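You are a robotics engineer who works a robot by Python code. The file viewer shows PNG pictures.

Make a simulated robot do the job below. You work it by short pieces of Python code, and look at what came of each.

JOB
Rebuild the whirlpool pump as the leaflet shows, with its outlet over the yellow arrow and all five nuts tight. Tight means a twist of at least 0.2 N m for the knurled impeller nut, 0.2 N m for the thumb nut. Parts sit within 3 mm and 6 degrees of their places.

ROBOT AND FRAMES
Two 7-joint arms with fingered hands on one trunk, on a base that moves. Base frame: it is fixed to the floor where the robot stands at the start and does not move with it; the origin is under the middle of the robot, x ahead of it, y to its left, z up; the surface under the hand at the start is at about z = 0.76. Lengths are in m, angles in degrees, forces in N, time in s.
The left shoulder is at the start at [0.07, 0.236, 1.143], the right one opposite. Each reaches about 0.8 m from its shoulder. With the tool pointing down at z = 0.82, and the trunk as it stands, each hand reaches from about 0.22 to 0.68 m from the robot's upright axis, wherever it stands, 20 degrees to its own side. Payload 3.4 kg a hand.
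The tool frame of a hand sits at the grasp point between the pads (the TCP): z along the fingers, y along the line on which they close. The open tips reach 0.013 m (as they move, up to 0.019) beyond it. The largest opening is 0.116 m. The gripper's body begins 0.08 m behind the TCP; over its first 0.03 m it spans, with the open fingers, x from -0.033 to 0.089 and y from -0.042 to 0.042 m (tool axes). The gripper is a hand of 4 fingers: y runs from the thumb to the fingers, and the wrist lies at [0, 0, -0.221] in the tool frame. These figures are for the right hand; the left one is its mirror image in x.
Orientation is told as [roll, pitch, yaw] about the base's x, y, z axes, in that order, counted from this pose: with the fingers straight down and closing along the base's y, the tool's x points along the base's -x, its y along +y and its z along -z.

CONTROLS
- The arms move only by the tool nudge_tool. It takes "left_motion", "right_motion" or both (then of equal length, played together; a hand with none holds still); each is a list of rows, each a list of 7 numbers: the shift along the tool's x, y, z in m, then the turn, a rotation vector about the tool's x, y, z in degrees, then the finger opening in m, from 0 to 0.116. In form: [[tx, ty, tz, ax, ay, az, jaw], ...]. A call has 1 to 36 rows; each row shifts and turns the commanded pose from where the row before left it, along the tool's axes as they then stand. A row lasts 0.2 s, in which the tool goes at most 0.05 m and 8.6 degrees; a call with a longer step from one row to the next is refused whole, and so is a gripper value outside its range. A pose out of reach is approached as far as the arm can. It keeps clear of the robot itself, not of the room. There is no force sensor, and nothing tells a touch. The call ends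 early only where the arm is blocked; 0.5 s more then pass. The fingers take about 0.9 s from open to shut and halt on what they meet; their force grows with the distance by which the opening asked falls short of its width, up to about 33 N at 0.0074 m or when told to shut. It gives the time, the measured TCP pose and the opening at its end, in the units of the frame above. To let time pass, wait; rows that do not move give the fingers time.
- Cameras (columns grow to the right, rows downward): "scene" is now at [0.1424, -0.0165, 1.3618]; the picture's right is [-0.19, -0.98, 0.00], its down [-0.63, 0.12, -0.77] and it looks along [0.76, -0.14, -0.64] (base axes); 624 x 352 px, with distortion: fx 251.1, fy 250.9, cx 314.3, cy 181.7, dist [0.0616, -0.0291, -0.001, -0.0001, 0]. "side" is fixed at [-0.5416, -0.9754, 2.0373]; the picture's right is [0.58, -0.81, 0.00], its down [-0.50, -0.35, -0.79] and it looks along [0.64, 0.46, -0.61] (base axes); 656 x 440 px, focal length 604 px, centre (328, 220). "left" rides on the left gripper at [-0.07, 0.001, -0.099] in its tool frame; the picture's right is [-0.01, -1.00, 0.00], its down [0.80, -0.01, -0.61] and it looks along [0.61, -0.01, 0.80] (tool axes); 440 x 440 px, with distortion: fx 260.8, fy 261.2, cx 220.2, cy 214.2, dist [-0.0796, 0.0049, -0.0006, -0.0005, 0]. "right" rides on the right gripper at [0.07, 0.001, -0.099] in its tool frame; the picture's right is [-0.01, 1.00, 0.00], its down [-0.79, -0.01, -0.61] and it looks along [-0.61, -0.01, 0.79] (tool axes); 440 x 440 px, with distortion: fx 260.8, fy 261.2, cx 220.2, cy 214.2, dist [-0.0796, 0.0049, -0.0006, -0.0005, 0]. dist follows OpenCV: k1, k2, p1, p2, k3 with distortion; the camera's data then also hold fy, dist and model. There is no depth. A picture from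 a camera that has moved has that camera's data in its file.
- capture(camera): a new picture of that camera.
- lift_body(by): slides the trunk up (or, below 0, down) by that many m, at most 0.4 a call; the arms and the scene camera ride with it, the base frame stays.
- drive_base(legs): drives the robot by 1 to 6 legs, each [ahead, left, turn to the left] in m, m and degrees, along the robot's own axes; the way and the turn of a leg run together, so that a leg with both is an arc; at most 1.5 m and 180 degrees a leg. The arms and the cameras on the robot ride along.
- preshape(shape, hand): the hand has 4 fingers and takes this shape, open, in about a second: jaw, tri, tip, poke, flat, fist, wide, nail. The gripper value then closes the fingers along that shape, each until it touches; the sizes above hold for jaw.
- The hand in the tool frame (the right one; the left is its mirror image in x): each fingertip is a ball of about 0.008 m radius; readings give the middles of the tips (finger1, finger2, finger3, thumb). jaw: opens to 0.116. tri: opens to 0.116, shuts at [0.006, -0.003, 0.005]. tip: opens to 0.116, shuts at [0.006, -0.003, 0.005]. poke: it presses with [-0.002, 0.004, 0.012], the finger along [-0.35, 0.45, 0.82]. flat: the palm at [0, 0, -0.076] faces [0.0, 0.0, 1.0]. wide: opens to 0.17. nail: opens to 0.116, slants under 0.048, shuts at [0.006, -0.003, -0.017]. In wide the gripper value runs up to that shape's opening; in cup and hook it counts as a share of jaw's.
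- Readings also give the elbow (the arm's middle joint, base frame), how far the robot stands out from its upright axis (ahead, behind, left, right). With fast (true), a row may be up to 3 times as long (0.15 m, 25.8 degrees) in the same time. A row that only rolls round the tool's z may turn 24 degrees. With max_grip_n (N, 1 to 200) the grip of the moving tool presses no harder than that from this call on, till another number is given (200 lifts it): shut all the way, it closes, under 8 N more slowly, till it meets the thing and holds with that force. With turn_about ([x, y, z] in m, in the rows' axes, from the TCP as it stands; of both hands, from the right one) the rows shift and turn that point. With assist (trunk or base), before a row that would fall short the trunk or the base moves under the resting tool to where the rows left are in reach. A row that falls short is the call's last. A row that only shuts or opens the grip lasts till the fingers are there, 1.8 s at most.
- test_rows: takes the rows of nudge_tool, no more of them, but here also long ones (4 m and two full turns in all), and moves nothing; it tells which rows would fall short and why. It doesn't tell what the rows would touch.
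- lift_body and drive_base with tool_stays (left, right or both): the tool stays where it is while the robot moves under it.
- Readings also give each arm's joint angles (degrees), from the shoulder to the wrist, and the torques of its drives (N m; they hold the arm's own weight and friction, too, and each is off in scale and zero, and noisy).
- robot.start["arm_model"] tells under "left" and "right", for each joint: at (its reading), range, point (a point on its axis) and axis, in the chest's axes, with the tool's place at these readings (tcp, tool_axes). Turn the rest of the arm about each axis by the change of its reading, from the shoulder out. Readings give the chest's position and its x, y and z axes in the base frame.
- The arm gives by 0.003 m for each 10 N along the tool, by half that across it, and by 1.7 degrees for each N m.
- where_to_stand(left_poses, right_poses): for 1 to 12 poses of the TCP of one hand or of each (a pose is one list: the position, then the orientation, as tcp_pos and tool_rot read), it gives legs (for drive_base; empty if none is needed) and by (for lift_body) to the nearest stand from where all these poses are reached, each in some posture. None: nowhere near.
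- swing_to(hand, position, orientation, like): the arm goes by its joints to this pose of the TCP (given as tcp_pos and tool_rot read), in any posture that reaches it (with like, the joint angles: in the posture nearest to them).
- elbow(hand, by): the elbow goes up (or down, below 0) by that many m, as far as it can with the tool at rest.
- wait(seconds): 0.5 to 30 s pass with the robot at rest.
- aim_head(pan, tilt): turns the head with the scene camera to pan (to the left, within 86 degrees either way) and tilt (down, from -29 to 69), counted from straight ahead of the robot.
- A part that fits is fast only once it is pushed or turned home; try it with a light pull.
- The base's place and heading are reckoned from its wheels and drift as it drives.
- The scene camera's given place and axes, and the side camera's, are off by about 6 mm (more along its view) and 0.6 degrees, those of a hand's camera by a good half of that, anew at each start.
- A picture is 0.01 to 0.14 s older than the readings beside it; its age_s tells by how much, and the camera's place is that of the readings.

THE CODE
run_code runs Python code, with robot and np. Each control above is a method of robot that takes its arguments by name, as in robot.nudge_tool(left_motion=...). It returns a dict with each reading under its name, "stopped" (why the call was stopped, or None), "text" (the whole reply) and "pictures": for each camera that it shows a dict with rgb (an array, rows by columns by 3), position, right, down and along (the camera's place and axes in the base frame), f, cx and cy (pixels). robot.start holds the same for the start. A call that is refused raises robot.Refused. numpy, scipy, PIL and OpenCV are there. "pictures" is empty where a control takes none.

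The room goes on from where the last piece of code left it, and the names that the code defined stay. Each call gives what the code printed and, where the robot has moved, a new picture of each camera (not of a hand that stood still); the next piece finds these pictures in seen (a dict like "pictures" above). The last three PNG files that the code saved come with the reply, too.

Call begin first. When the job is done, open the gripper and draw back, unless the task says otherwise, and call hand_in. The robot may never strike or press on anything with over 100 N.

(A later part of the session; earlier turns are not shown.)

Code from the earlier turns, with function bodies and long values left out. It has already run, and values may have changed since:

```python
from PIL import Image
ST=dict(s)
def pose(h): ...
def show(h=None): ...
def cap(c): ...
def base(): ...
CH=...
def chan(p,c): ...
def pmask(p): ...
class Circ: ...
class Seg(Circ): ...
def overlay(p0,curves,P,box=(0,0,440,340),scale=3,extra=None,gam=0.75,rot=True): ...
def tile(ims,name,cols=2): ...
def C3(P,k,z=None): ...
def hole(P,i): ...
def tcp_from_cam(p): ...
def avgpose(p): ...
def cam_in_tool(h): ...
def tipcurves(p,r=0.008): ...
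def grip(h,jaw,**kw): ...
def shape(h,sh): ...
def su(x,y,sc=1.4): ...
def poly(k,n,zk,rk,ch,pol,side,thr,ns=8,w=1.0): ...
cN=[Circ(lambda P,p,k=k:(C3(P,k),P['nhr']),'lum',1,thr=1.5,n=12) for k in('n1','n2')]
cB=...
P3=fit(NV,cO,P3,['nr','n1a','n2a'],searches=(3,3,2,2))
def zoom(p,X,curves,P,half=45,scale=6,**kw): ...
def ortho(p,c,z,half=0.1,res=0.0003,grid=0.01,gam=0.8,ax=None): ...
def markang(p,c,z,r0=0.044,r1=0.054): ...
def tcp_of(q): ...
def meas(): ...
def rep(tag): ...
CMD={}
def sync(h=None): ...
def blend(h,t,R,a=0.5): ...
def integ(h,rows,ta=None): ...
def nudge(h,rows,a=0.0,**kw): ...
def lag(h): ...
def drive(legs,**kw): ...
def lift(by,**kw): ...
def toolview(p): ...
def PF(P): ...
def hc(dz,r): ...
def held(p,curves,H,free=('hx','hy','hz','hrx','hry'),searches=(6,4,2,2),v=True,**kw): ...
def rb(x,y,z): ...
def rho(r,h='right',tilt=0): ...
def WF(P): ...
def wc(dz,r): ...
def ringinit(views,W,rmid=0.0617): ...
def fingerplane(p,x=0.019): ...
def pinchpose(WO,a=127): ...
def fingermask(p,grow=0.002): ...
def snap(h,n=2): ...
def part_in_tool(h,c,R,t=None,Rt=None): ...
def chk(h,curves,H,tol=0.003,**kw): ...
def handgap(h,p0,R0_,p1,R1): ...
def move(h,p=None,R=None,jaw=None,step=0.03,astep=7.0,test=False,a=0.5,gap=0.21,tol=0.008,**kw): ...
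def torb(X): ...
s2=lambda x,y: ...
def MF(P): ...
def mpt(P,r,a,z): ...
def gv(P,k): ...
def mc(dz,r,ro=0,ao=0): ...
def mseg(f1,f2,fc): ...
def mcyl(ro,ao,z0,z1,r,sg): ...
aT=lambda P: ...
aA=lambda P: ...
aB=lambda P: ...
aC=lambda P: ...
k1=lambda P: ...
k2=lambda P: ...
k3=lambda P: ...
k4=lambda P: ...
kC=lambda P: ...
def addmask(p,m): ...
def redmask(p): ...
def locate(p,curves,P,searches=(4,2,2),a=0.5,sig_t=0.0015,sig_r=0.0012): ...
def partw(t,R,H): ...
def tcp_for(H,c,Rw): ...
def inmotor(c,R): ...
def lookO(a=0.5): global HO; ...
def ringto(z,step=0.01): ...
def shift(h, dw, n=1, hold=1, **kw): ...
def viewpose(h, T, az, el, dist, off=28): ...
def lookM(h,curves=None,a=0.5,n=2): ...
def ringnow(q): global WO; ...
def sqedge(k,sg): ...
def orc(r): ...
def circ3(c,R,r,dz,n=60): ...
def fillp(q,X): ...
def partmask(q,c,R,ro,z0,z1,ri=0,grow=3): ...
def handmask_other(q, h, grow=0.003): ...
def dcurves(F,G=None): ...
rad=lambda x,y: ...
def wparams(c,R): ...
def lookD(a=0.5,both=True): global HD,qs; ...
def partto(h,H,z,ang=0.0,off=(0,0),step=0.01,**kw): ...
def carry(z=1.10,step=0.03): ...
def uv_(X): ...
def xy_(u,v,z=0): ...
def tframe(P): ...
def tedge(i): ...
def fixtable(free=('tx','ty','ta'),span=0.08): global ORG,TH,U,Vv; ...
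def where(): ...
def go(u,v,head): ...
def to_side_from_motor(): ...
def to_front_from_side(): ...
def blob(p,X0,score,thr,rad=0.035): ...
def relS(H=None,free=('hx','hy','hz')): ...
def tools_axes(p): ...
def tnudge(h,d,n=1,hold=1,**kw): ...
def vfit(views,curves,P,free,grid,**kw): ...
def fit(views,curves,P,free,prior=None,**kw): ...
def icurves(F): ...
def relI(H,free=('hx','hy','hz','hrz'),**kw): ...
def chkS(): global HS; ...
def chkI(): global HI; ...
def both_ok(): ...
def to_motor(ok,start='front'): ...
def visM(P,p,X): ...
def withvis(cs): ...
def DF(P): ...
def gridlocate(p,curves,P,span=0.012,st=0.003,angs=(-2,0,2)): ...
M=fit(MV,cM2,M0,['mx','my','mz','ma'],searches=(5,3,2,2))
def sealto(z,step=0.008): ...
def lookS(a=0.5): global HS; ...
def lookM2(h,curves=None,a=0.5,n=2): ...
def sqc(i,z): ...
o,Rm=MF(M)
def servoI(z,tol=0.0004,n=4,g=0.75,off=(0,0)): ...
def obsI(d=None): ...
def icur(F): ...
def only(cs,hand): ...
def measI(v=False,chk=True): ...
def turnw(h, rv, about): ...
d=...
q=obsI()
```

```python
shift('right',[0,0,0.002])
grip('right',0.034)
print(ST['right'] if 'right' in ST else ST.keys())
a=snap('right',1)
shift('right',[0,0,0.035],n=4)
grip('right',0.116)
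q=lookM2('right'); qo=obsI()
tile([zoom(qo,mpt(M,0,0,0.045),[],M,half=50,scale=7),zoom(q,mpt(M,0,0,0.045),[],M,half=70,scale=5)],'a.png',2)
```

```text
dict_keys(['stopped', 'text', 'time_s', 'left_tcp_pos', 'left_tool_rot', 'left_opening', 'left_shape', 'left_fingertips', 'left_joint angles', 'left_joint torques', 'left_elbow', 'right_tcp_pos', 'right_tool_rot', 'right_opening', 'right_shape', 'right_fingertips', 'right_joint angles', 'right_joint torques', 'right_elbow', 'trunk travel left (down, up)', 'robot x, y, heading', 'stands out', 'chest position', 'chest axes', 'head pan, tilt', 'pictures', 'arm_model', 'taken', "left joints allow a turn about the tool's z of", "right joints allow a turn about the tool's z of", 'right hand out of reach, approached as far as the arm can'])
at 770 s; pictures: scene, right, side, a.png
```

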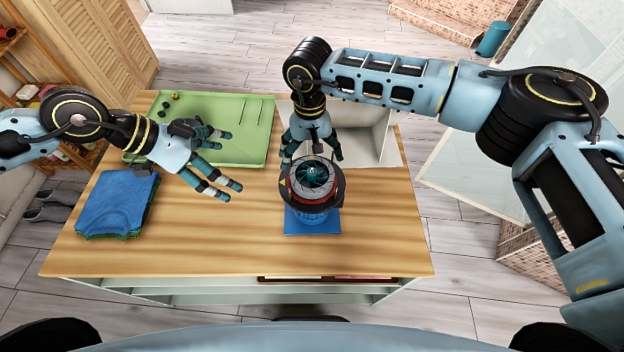

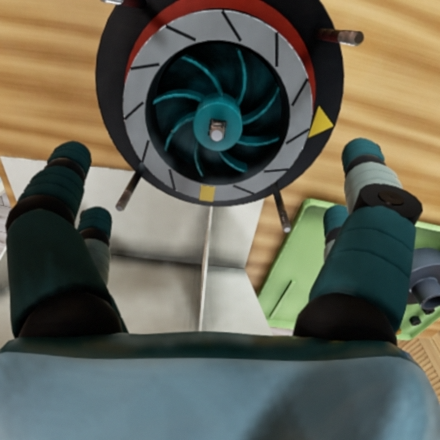

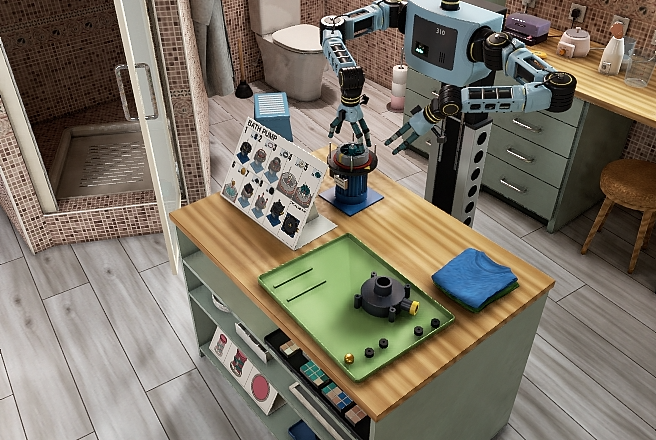

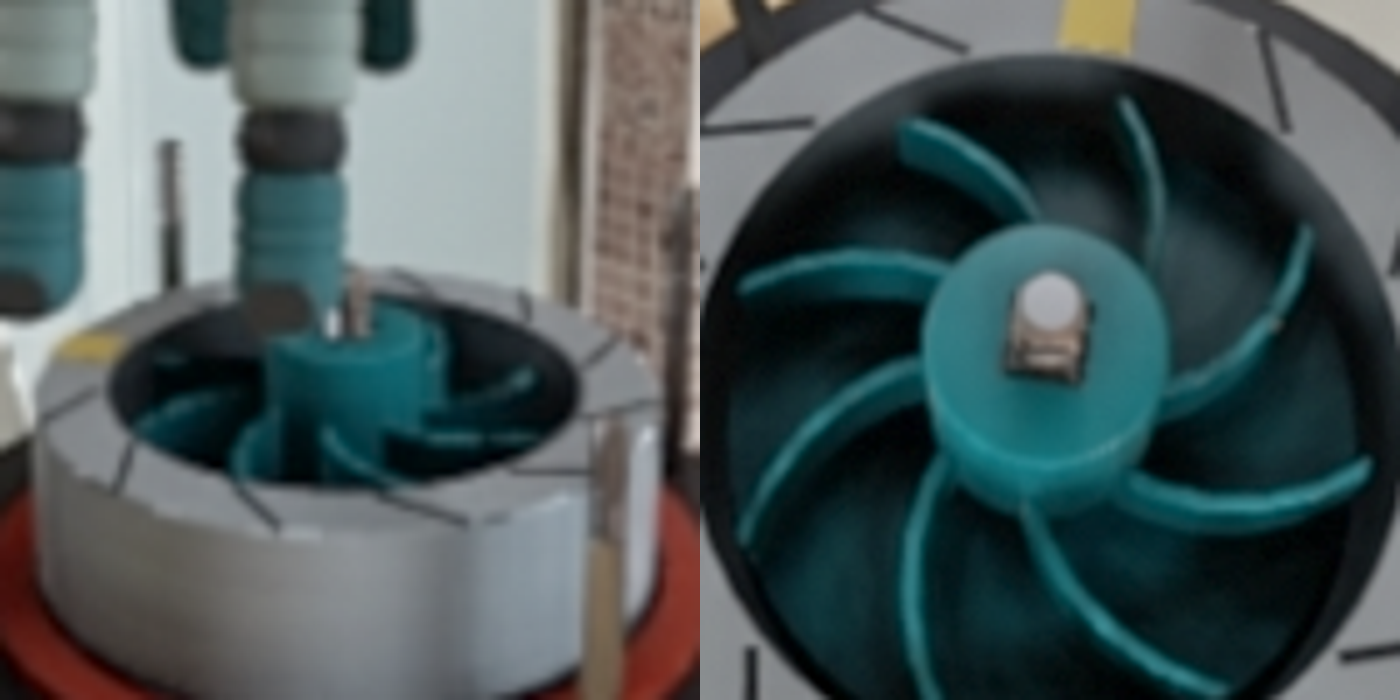

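```python
qa=q
move('right',mpt(M,0,0,0.10),rho(70),gap=0.15)
qb=lookM2('right',n=3)
M.update(hbz=0.048,hbr=0.0132)
cHub=[Circ(mc('hbz','hbr'),'G',-1,'far',3,n=48),Circ(mc('hbz','hbr'),'G',0,'near',3,n=48)]
Q=fit([qa,qb],cHub[:1],M,['hbz','hbr'],searches=(3,2,2)); M.update(hbz=Q['hbz'],hbr=Q['hbr'])
tile([zoom(x,mpt(M,0,0,0.048),cHub,M,half=35,scale=10) for x in (qa,qb)],'a.png',2)
```

```text
n 51 med 0.39 per view [0.39, 0.47]
{'hbz': 0.0483, 'hbr': 0.0137}
at 773 s; pictures: scene, right, side, a.png
```

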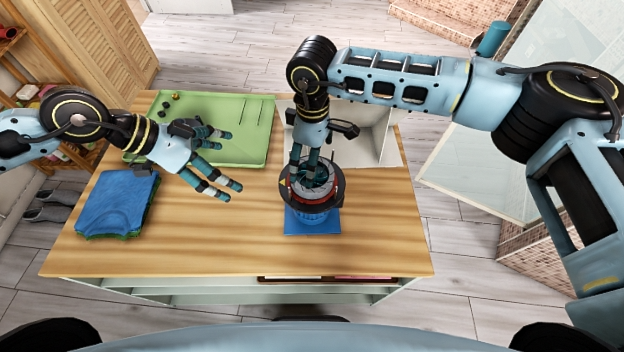

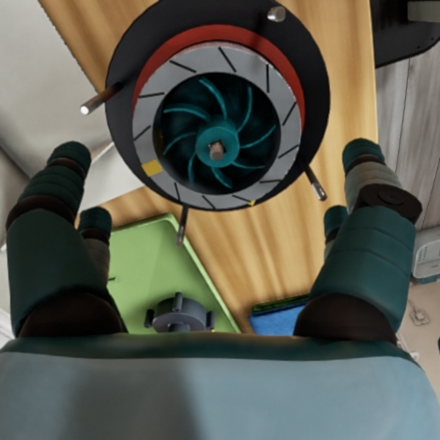

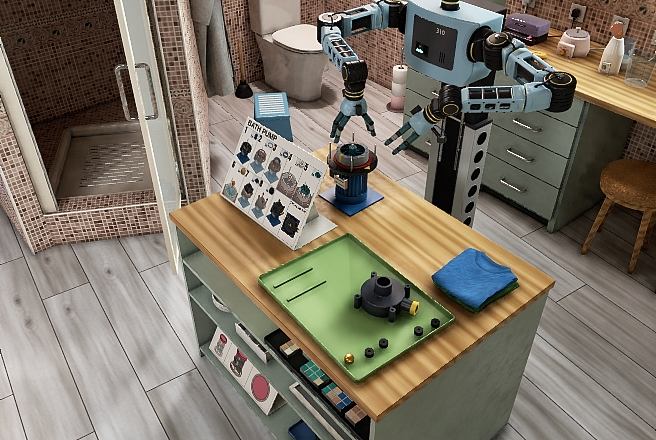

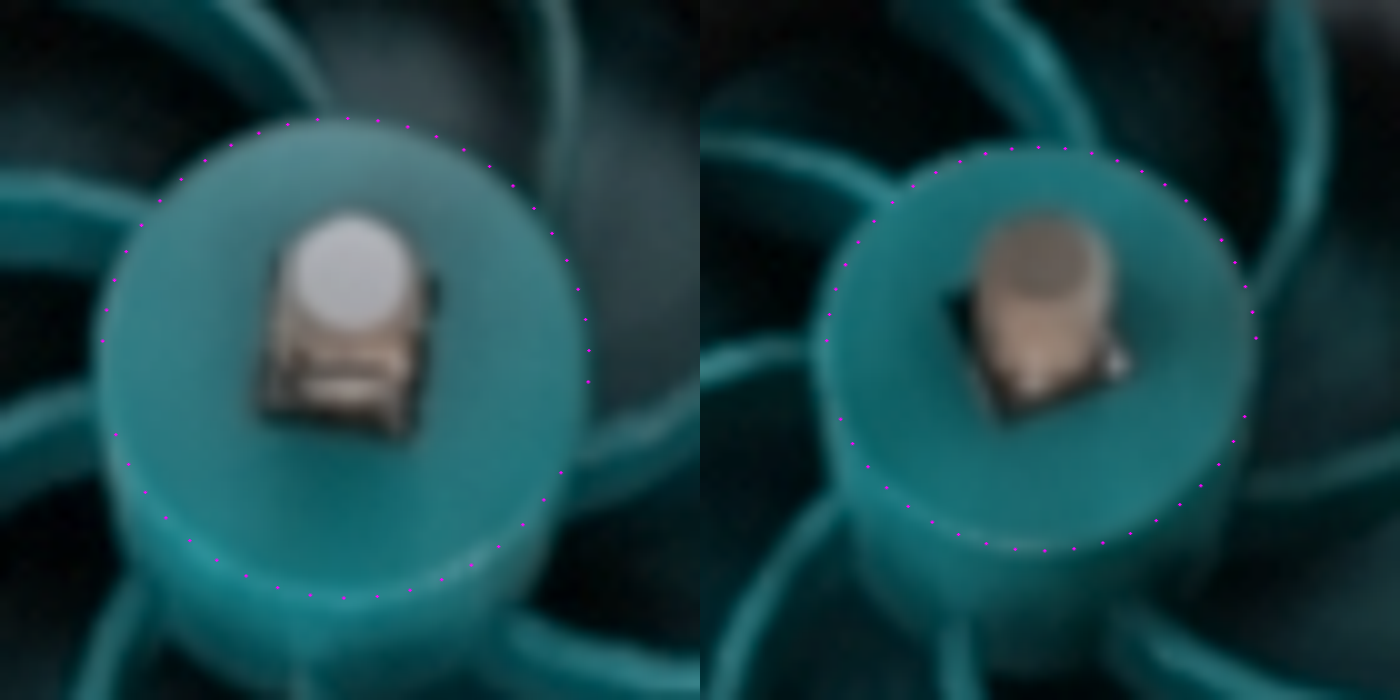

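```python
move('left',CMD['left'][0]+[0,0,0.03]+rb(-0.02,0.04,0)-rb(0,0,0),gap=0.15)
carry()
where(); print(ST['stands out'])
```

```text
at u,v,head 1.381 0.254 180.2 t 779.8
[0.446, 0.263, 0.499, 0.499]
at 780 s; pictures: scene, right, left, side
```

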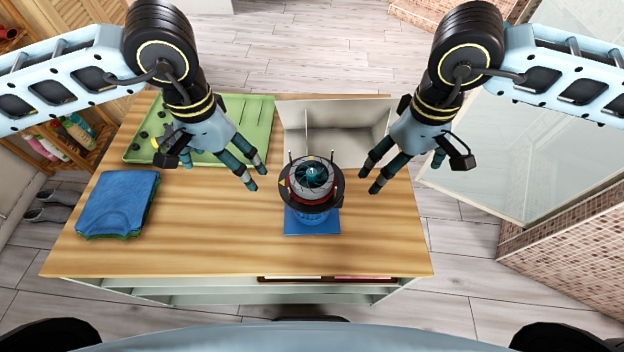

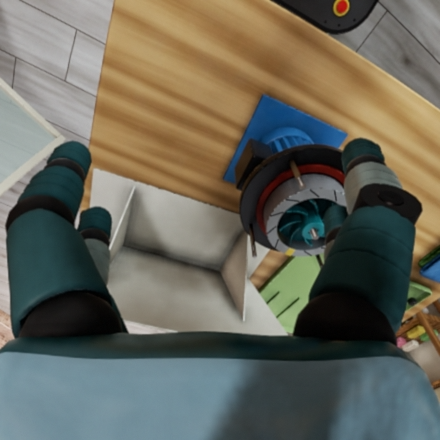

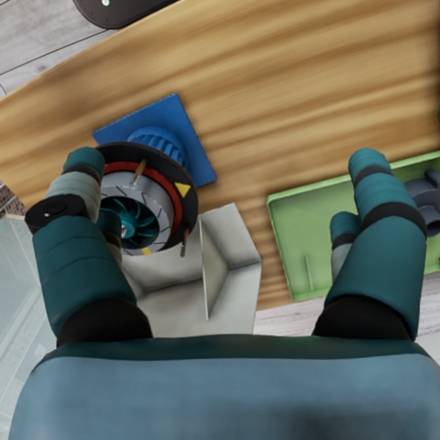

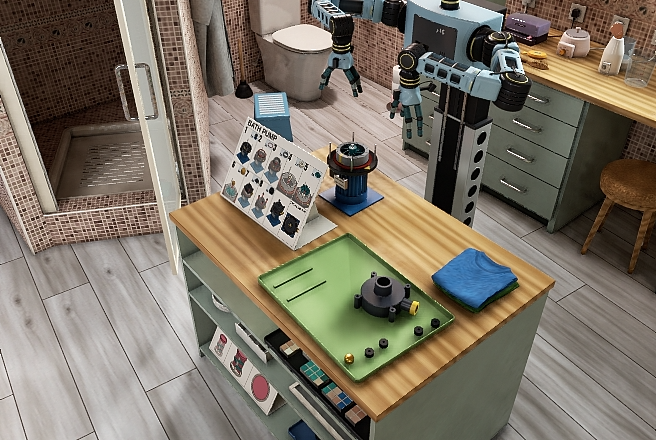

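```python
to_side_from_motor()
go(0.56,-0.815,90); fixtable(span=0.05)
```

```text
table fix: shift [0.01  0.012] turn -1.7 score 25.0 n 128
at u,v,head 1.113 -0.803 91.7 t 791.0
table fix: shift [0.024 0.004] turn -0.6 score 24.1 n 113
at u,v,head 0.563 -0.805 88.9 t 794.6
at 795 s; pictures: scene, right, left, side
```

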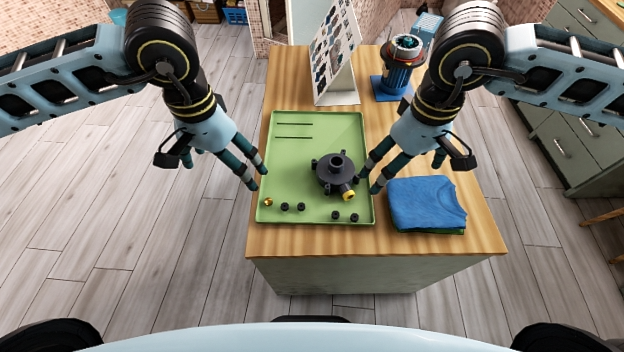

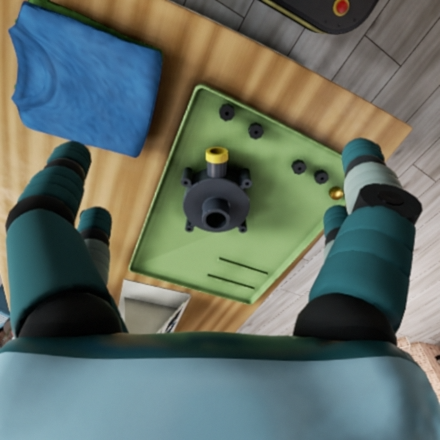

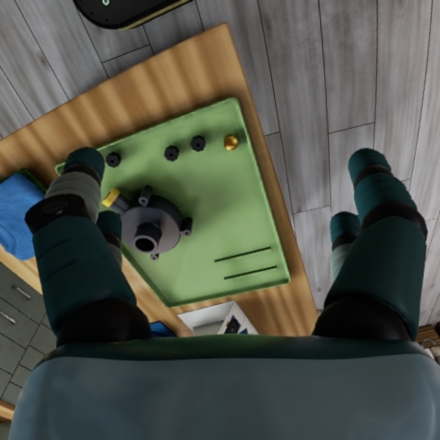

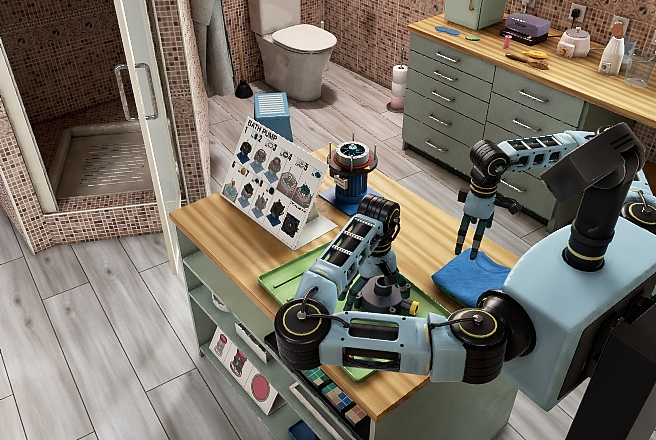

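```python
go(0.52,-0.76,90); fixtable(span=0.03)
lift(-0.18); show()
sc=cap('scene'); 
BN=xy_(0.425,-0.322,0.775); CV=xy_(0.641,-0.22,0.81)
print(torb(BN),torb(CV))
print([ (c.ch,c.pol,c.side) for c in cB], [ (c.ch,c.pol,c.side) for c in cN])
print(P3)
```

```text
table fix: shift [-0.  0.] turn 0.1 score 27.2 n 119
at u,v,head 0.518 -0.76 90.4 t 796.4
left [0.2213, -0.4864, 0.9213] [0.2, 0.0, -124.0] open 0.1161 jaw q [87.6, 51.8, -79.2, 122.2, -86.4, 98.2, 140.2]
right [0.5351, -0.5636, 0.924] [-0.1, -0.3, 101.3] open 0.1156 jaw q [97.8, 53.2, -89.4, 122.9, -82.7, 93.0, 134.9]
base [0.2858, -0.9041, 76.6] chest z 1.0991 t 799.1
[0.4385 0.0901 0.775 ] [ 0.5391 -0.1265  0.81  ]
[('red', -1, 'far'), ('red', -1, 'near')] [('lum', 1, None), ('lum', 1, None)]
{'dx': np.float64(0.6394926940336233), 'dy': np.float64(-0.20604509229756174), 'dz': np.float64(0.7980648111114177), 'dro': np.float64(0.055770417697362996), 'dri': np.float64(0.04255672251449167), 'sx': np.float64(0.38671984488487293), 'sy': np.float64(-0.23361516400840704), 'sz': np.float64(0.7761984634993138), 'sro': np.float64(0.014867883239983037), 'sri': np.float64(0.006386938216064085), 'ox': np.float64(0.47933596513340243), 'oy': np.float64(-0.14019859056989298), 'oz': np.float64(0.778622425577684), 'oz0': np.float64(0.7749413254102928), 'oro': np.float64(0.06578804205447329), 'ori': np.float64(0.057570597932439994), 'cx': np.float64(0.5627415362658712), 'cy': np.float64(-0.37841684510731244), 'cz': np.float64(0.8462689021132334), 'cri': np.float64(0.01870364346064239), 'cro': np.float64(0.024263598728353163), 'cR': np.float64(0.07709639219419119), 'ca': np.float64(2.4722337376014543), 'chz': np.float64(0.8091640863791487), 'chr': np.float64(0.0033841311606701767), 'cbr': 0.009, 'ctz': np.float64(0.8070004915747495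), 'ctr': np.float64(0.06393496642451833), 'dz0': np.float64(0.7659462792505407), 'sz0': np.float64(0.7669413197133297), 'cz0': np.float64(0.7661643420877037), 'ix': np.float64(0.3879958513798665), 'iy': np.float64(-0.35728703179084814), 'iz': np.float64(0.7942407200024652), 'n1x': np.float64(0.37271176893350166), 'n1y': np.float64(-0.4546469373146847), 'n1z': np.float64(0.7840651310671425), 'n2x': np.float64(0.42162562705449086), 'n2y': np.float64(-0.4688658916107164), 'n2z': np.float64(0.7843039666661729), 'bx': np.float64(0.32689336338369007), 'by': np.float64(-0.4207860810679963), 'bz': np.float64(0.7807576799552206), 'ihr': np.float64(0.013766469890105175), 'isq': np.float64(0.004637940999727638), 'ia': np.float64(0.023840127833215596), 'ir': np.float64(0.0398540568878885), 'iz0': 0.766, 'n1a': np.float64(-0.3420343430131802), 'n2a': np.float64(-0.0950290128712166), 'nr': np.float64(0.011926892964476679), 'nhr': np.float64(0.0030152463548703884), 'br': np.float64(0.011910562768767912), 'bz0': 0.766, 'nz0': 0.766}
at 799 s; pictures: scene, right, left, side
```

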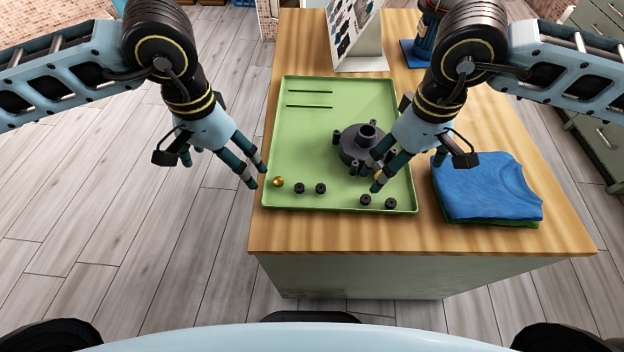

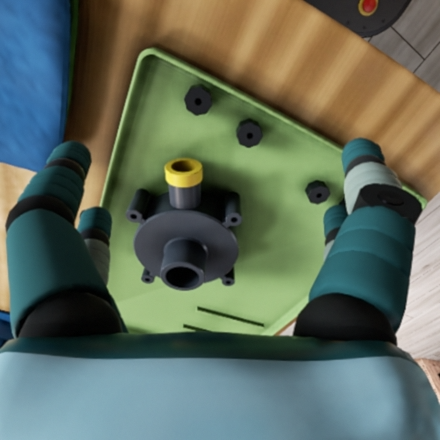

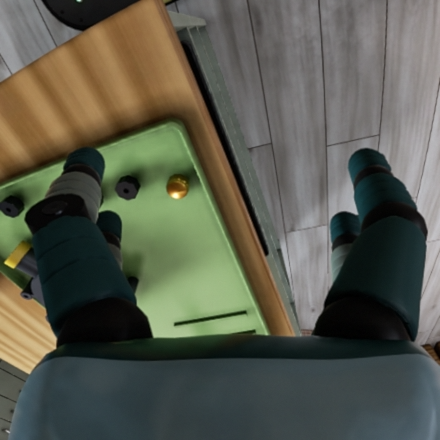

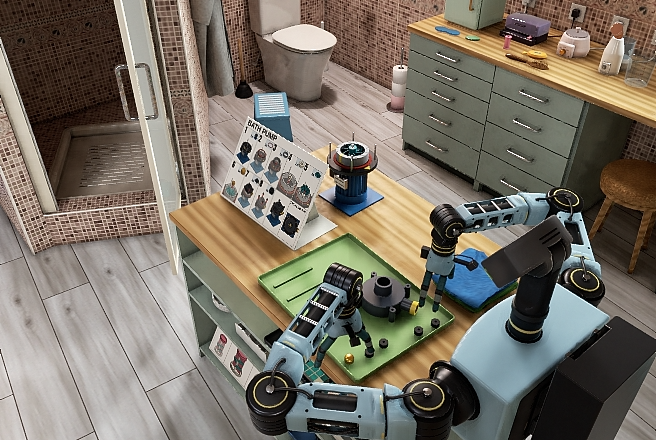

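```python
hd=base()[1]
move('right',rb(0.42,-0.22,0.93),rho(25))
pl=snap('left',1)
BN=blob(pl,BN,chan(pl,'red'),25); print(torb(BN))
VB=[]
for r_,dz in ((135,0.06),(75,0.055)):
    R=rho(r_,'left'); move('left',BN+[0,0,dz]-R@[-0.019,0,0],R)
    VB.append(snap('left',3))
p,R=viewpose('left',BN,hd-150,32,0.2)
print(torb(p),move('left',p,R,test=True))
tile([zoom(v,BN,[],M,half=70,scale=5) for v in VB],'a.png',2)
```

```text
[0.4523 0.0793 0.775 ]
[0.4994 0.1034 0.825 ] every row is in reach gap 0.288
at 805 s; pictures: scene, right, left, side, a.png
```

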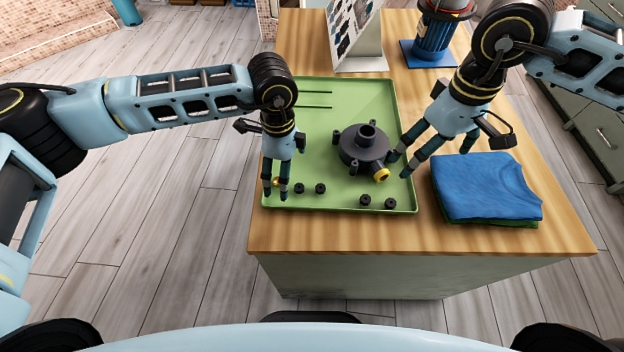

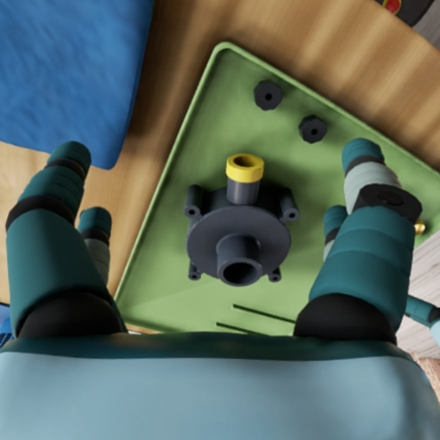

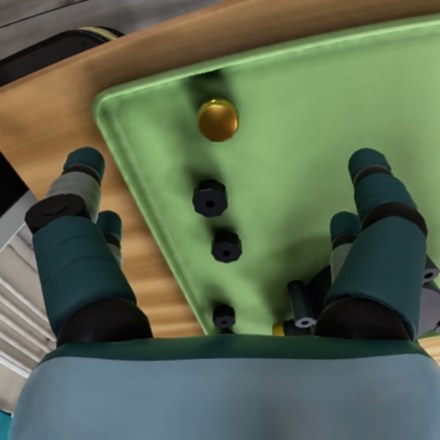

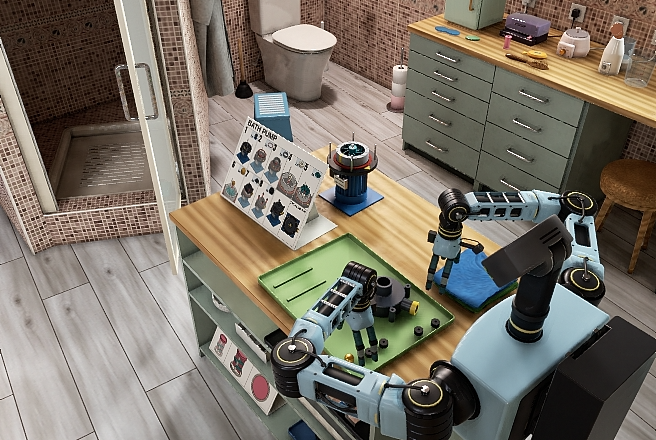

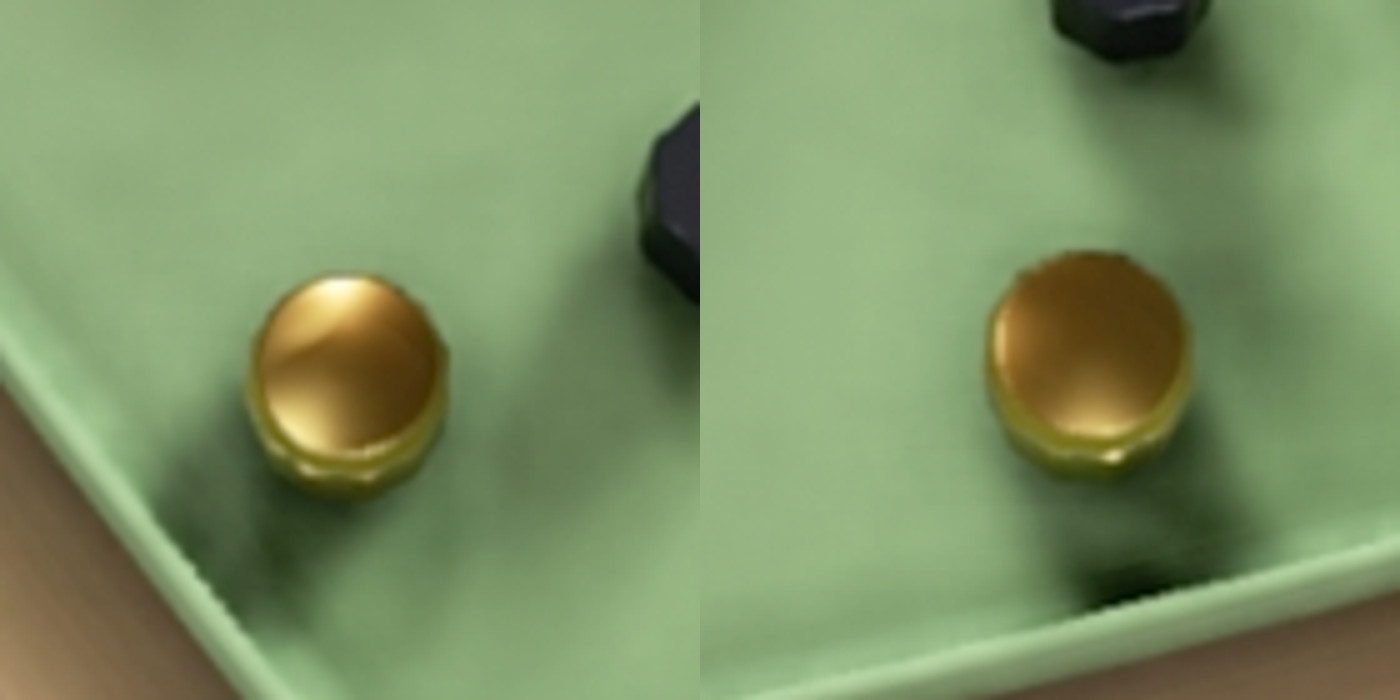

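```python
p,R=viewpose('left',BN,hd-140,28,0.19); print(torb(p),move('left',p,R,test=True))
move('left',CMD['left'][0]+[0,0,0.03]); move('left',p+[0,0,0.03],R); move('left',p,R)
VB.append(snap('left',3))
tile([zoom(VB[-1],BN,[],M,half=30,scale=12),zoom(VB[-1],BN+rb(-0.02,-0.075,0)-rb(0,0,0),[],M,half=45,scale=8)],'a.png',2)
```

```text
[0.4903 0.1077 0.8165] every row is in reach gap 0.288
at 809 s; pictures: scene, left, side, a.png
```

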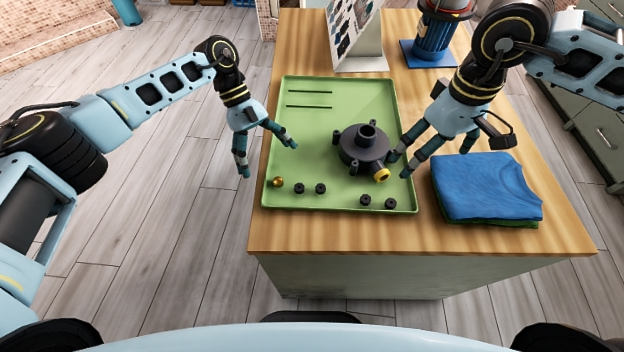

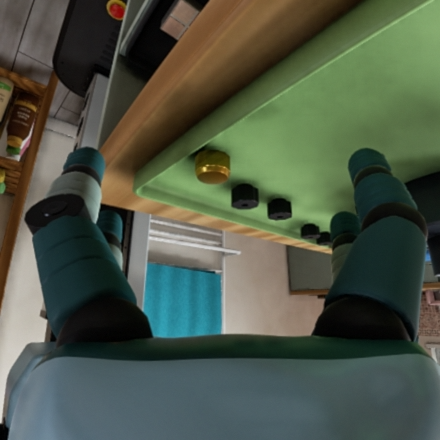

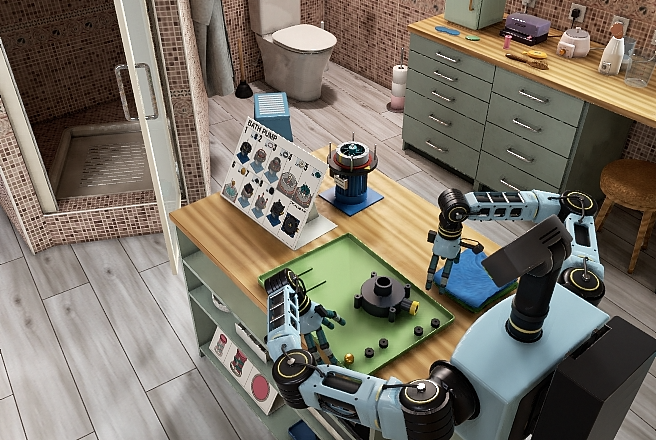

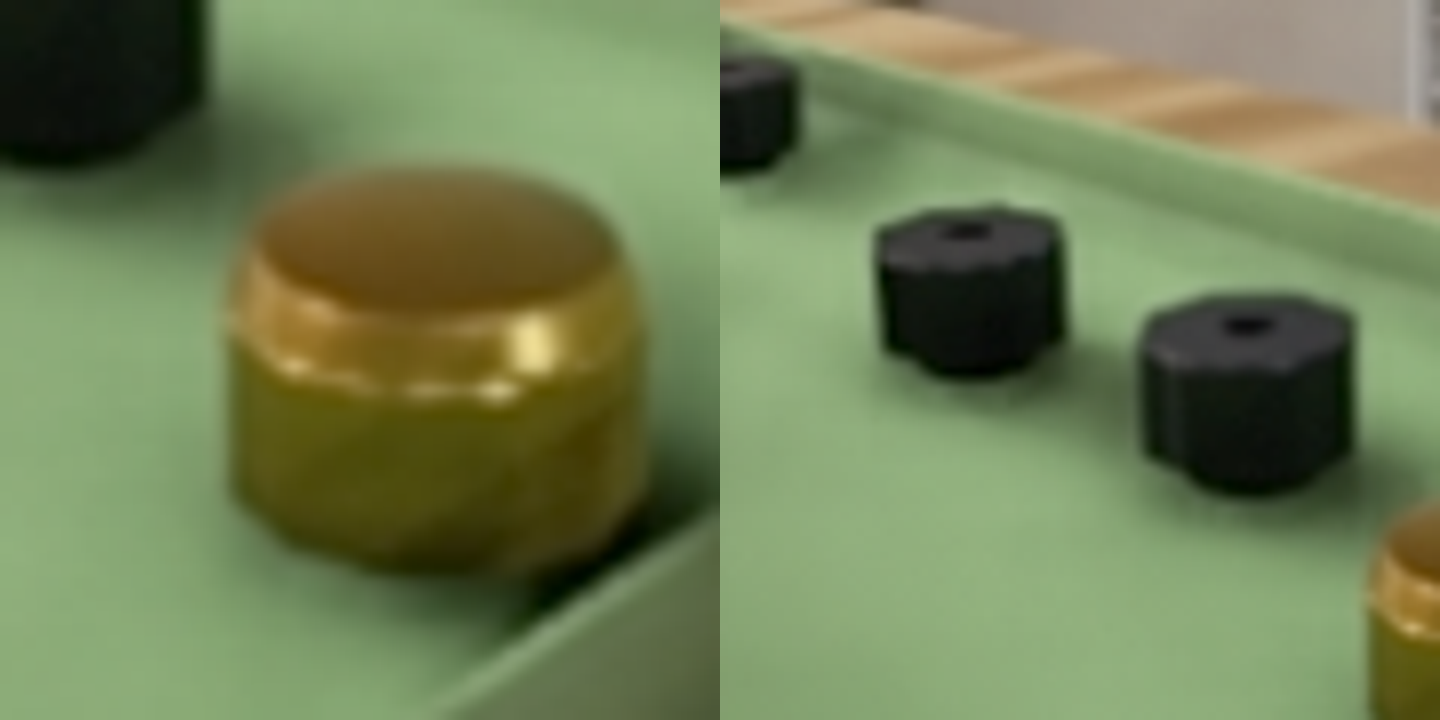

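```python
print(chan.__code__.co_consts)
def bcur(F,ch='B',pol=1):
    def cc(z,r):
        def fn(P,p):
            c,R=F(P); return c+R[:,2]*gv(P,z),gv(P,r),R
        return fn
    def cyl(sg):
        def fn(P,p):
            c,R=F(P); A=c+R[:,2]*0.001;B=c+R[:,2]*P['bh']; o=np.cross(R[:,2],A-p['position']); o*=sg/np.linalg.norm(o); return A+o*P['br'],B+o*P['br'],o
        return fn
    return dict(bot=[Circ(cc(0,'br'),ch,pol,'near',3,n=60)],top=[Circ(cc('bt','btr'),ch,pol,'far',3,n=60)],topn=[Circ(cc('bt','btr'),'red',-1,'near',3,n=60)],cyl=[Seg(cyl(s),ch,pol,thr=3,n=8) for s in(1,-1)])
BW=bcur(WF)
WB=dict(wx=BN[0],wy=BN[1],wz=0.766,wrx=0.,wry=0.,wrz=0.,br=0.0118,bh=0.012,bt=0.016,btr=0.0107)
cs=BW['bot']+BW['top']+BW['cyl']
WB=fit(VB,cs,WB,['wx','wy','wz'],searches=(10,6,3))
WB=fit(VB,cs+BW['topn'],WB,['wx','wy','wz','br','bt','btr'],searches=(3,2,2))
tile([zoom(v,WF(WB)[0]+[0,0,0.008],cs+BW['topn'],WB,half=30,scale=8) for v in VB],'a.png',3)
```

```text
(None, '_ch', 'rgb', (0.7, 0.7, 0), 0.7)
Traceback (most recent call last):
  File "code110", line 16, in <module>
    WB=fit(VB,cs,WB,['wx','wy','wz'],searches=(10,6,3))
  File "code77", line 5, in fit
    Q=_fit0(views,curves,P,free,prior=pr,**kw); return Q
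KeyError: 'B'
at 809 s; pictures: none, as the robot has not moved
```

```python
CH['B']=lambda a:a[...,2]
WB=dict(wx=BN[0],wy=BN[1],wz=0.766,wrx=0.,wry=0.,wrz=0.,br=0.0118,bh=0.012,bt=0.016,btr=0.0107)
WB=fit(VB,cs,WB,['wx','wy','wz'],searches=(10,6,3))
WB=fit(VB,cs+BW['topn'],WB,['wx','wy','wz','br','bt','btr'],searches=(3,2,2))
tile([zoom(v,WF(WB)[0]+[0,0,0.008],cs+BW['topn'],WB,half=30,scale=8) for v in VB],'a.png',3)
b,hd=base(); a_=np.radians(hd); AX=(np.array([np.cos(a_),np.sin(a_),0]),np.array([-np.sin(a_),np.cos(a_),0]))
Image.fromarray(ortho(VB[1],WF(WB)[0],0.783,half=0.08,res=0.0002,ax=AX)).save('b.png')
```

```text
n 181 med 0.675 per view [1.14, 0.68, 0.36]
{'wx': 0.3105, 'wy': -0.4487, 'wz': 0.7659}
n 233 med 0.517 per view [0.29, 0.9, 0.25]
{'wx': 0.3099, 'wy': -0.4485, 'wz': 0.7665, 'br': 0.0125, 'bt': 0.0151, 'btr': 0.0115}
at 809 s; pictures: a.png, b.png
```

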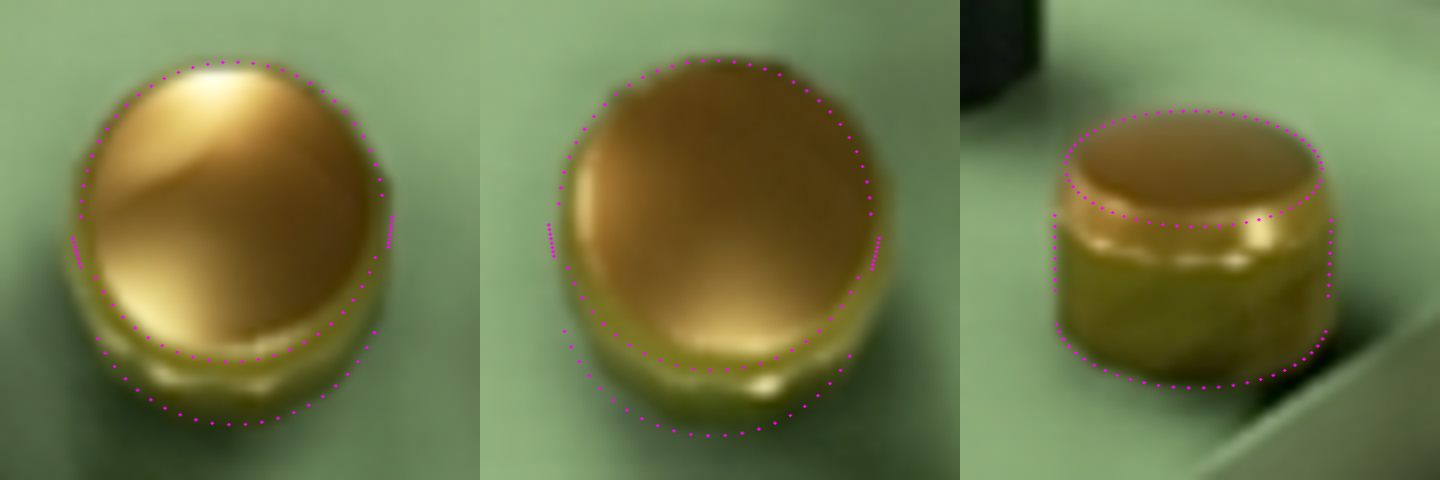

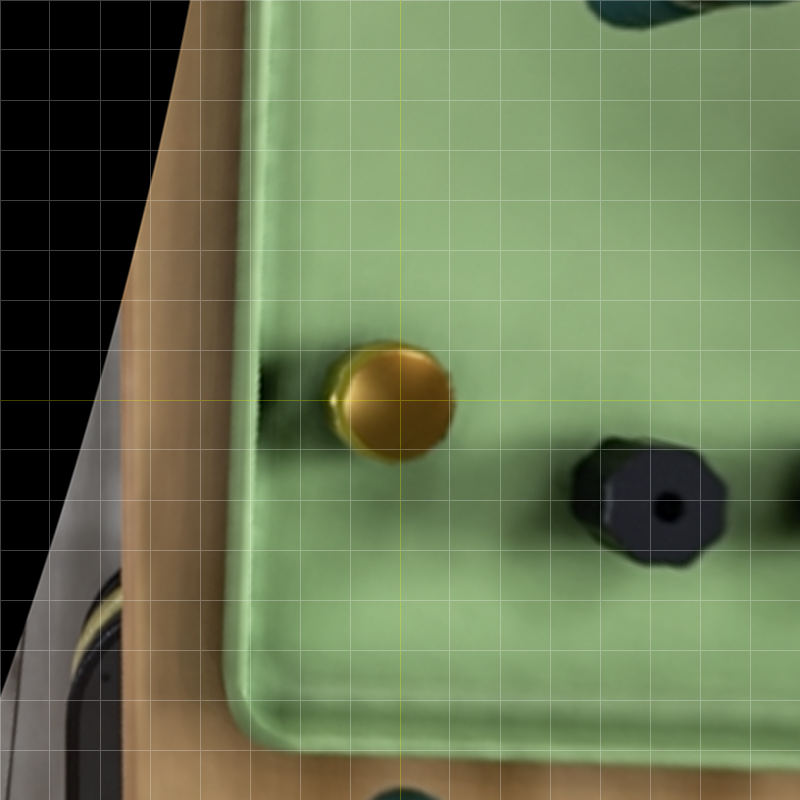

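```python
BN=WF(WB)[0]
move('left',CMD['left'][0]+[0,0,0.04])
R=rho(128,'left'); move('left',BN+[0,0,0.06]-R@[-0.019,0,0],R)
TIP={}
for j in (0.05,0.04,0.034,0.024,0.012,0.0,0.036):
    grip('left',j); robot_r=nudge('left',[[0,0,0,0,0,0,j]]*2); p=snap('left',1); T_=np.array(p['tips']); TIP[j]=T_
    print(j,ST['left_opening'],np.round(np.abs(T_).mean(0)*1e3,1))
```

```text
0.05 0.05 [19.1 33.3  4.6]
0.04 0.0393 [19.1 27.7  4.5]
0.034 0.034 [19.  25.4  4.4]
0.024 0.0225 [18.9 20.2  5.1]
0.012 0.0118 [19.2 13.9  4.6]
0.0 0.0004 [19.3  4.9  4.8]
0.036 0.0357 [18.8 25.8  4.8]
at 825 s; pictures: scene, left, side
```

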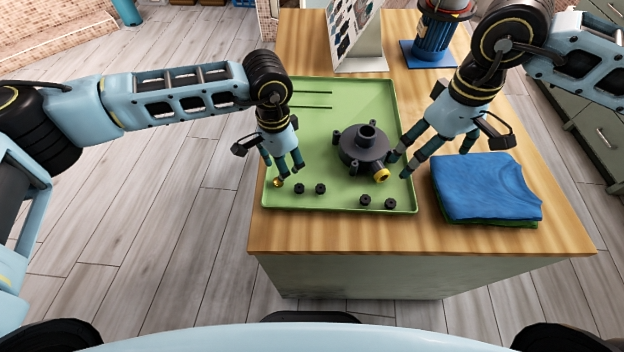

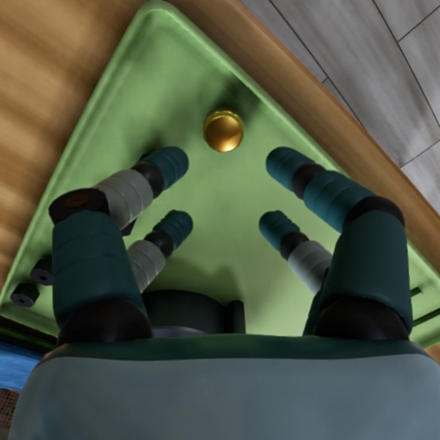

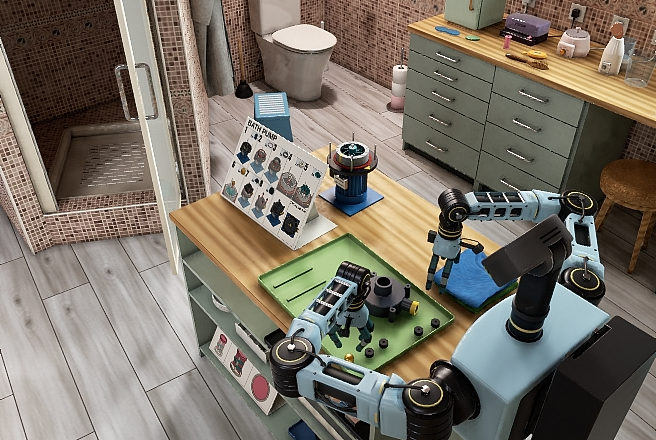

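```python
def fsph(ya_near,ya_far,h):
    # spheres (tool frame) of the four fingers; near = camera-side pair
    out=[]; sx=1 if h=='right' else -1
    for x,ya in((0.019*sx,ya_near),(-0.019*sx,ya_far)):
        for sg in(1,-1):
            py=np.interp(ya,[0.008,0.014,0.023,0.038,0.066,0.08],[0.039,0.043,0.048,0.052,0.058,0.064]); pz=np.interp(ya,[0.008,0.038,0.066],[-0.031,-0.038,-0.04])
            ch=[(np.array([x,sg*ya,0.005]),0.008),(np.array([x,sg*py,pz]),0.0125),(np.array([x,sg*0.03,-0.085]),0.012)]
            for (A,ra),(B,rb_) in zip(ch[:-1],ch[1:]):
                for f in np.linspace(0,1,14): out.append([*(A+(B-A)*f),ra+(rb_-ra)*f])
    return np.array(out)
def dcyl(X,c,r,z0,z1):
    dr=np.linalg.norm(X[:,:2]-c[:2],axis=1)-r; dz=np.maximum(z0-X[:,2],X[:,2]-z1)
    return np.where((dr>0)&(dz>0),np.hypot(dr,dz),np.maximum(dr,dz))
n1=BN+AX[0]*-0.0215+AX[1]*-0.0535
for r_ in range(100,160,6):
    R=rho(r_,'left'); t=BN*[1,1,0]+[0,0,0.7805]-R@[-0.019,0,0]; S=fsph(0.024,0.024,'left'); X=t+S[:,:3]@R.T
    yl=(X-BN)@AX[1]; dr=0.028-yl; dz=X[:,2]-0.785; drim=np.where((dr>0)&(dz>0),np.hypot(dr,dz),np.maximum(dr,dz))-S[:,3]
    print(r_,round(drim.min()*1e3,1),round((dcyl(X,n1,0.0125,0.766,0.784)-S[:,3]).min()*1e3,1))
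```

```text
100 13.2 -9.9
106 9.9 -10.5
112 6.8 -8.4
118 3.9 -6.9
124 1.3 -3.4
130 -1.1 0.8
136 -3.4 5.3
142 -5.2 6.4
148 -6.4 4.9
154 -7.6 4.1
at 825 s; pictures: none, as the robot has not moved
```

```python
grip('left',0.029)
R=rho(130,'left'); move('left',BN*[1,1,0]+[0,0,0.803]-R@[-0.019,0,0],R,step=0.015)
BH=bcur(PF); hB=BH['bot']+BH['top']+BH['cyl']
def relB(H=None,free=('hx','hy','hz'),c=None,h='left',curves=None,searches=(6,4,2,2),n=2):
    p=snap(h,n)
    if H is None: H=dict(part_in_tool(h,c,np.eye(3)),br=WB['br'],bh=0.012,bt=WB['bt'],btr=WB['btr'])
    H=held(p,curves or hB,H,free,searches=searches); relB.p=p; return H
H=relB(c=BN,free=('hx','hy'))
print(np.round(np.array(relB.p['tips'])*1e3,1))
tile([overlay(toolview(relB.p),hB,H,box=(120,60,320,260),scale=4)],'a.png',1)
```

```text
held mm [-17.8   -0.    36.22] deg [  0.1   0.1 153.9] res 0.36 56
[[-18.4  21.7   5.1]
 [ 19.6  21.7   5.1]
 [ 19.3 -22.5   4.6]
 [-19.2 -23.2   3.9]]
at 827 s; pictures: scene, left, side, a.png
```

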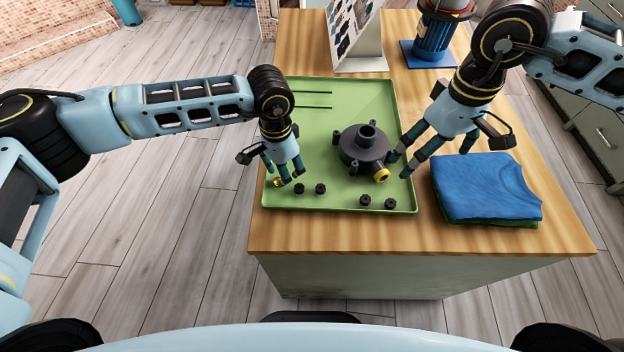

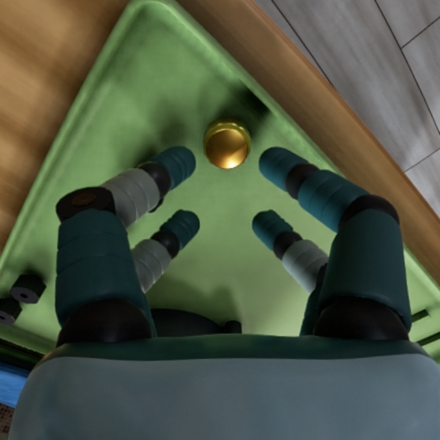

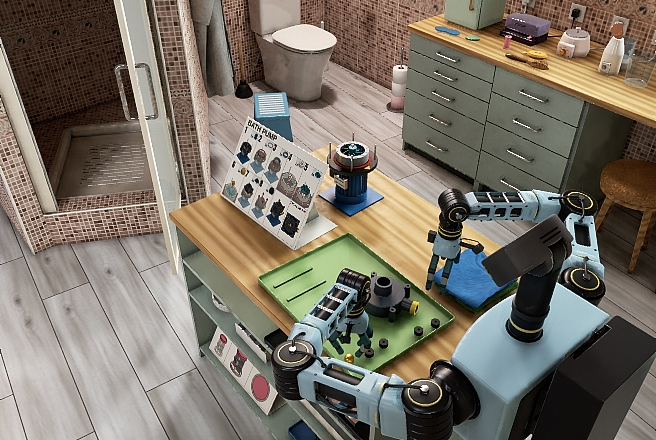

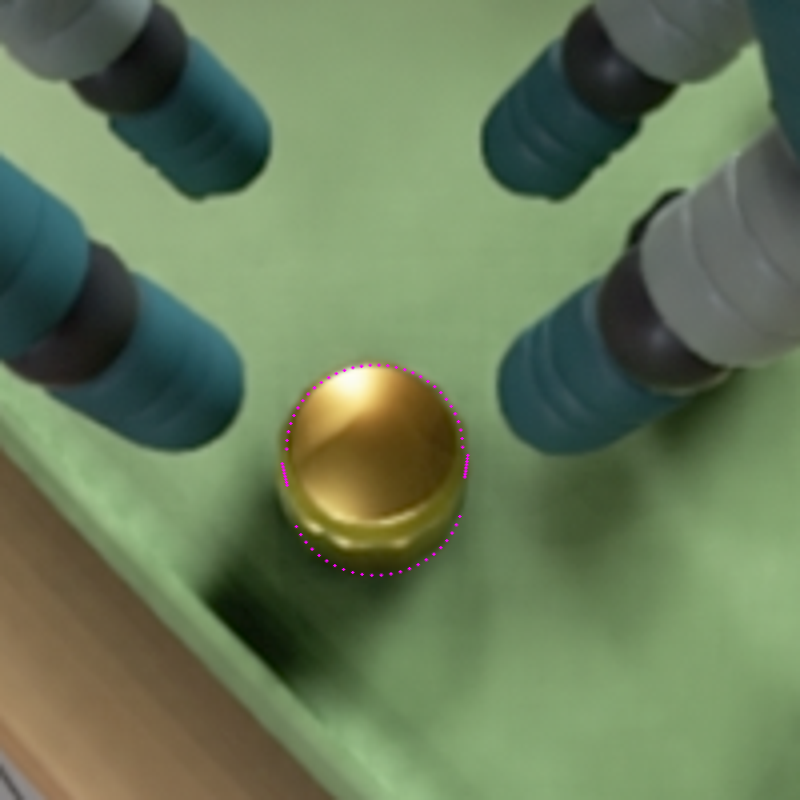

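```python
def stepto(h,H,goal,g=0.8,n=1):
    e=np.array([H['hx'],H['hy'],H['hz']])-goal; d=e*[g,g,1]; t0,R_=pose(h)
    tnudge(h,d,n=max(n,int(abs(d[2])/0.004)+1)); t1,_=pose(h); m=R_.T@(t1-t0)
    return dict(H,hx=H['hx']-m[0],hy=H['hy']-m[1],hz=H['hz']-m[2])
for z in (0.027,0.020,0.0148):
    H=stepto('left',H,np.array([-0.019,-0.0004,z])); H=relB(H,free=('hx','hy'))
    print(pose('left')[0][2],lag('left'))
tile([overlay(toolview(relB.p),hB,H,box=(120,60,320,260),scale=4)],'a.png',1)
```

```text
held mm [-18.65   0.78  26.92] deg [  0.1   0.1 153.9] res 0.36 49
0.7934 (array([-1.8,  1.6, -0.2]), array([-0.02,  0.16, -0.25]))
held mm [-19.15  -0.04  19.73] deg [  0.1   0.1 153.9] res 0.28 44
0.7862 (array([-0.2,  0.8, -0.5]), array([ 0.02,  0.07, -0.25]))
held mm [-17.78  -1.58  15.83] deg [  0.1   0.1 153.9] res 0.71 41
0.7823 (array([-0.5, -0.3,  0.5]), array([-0.07,  0.25,  0.15]))
at 830 s; pictures: scene, left, side, a.png
```

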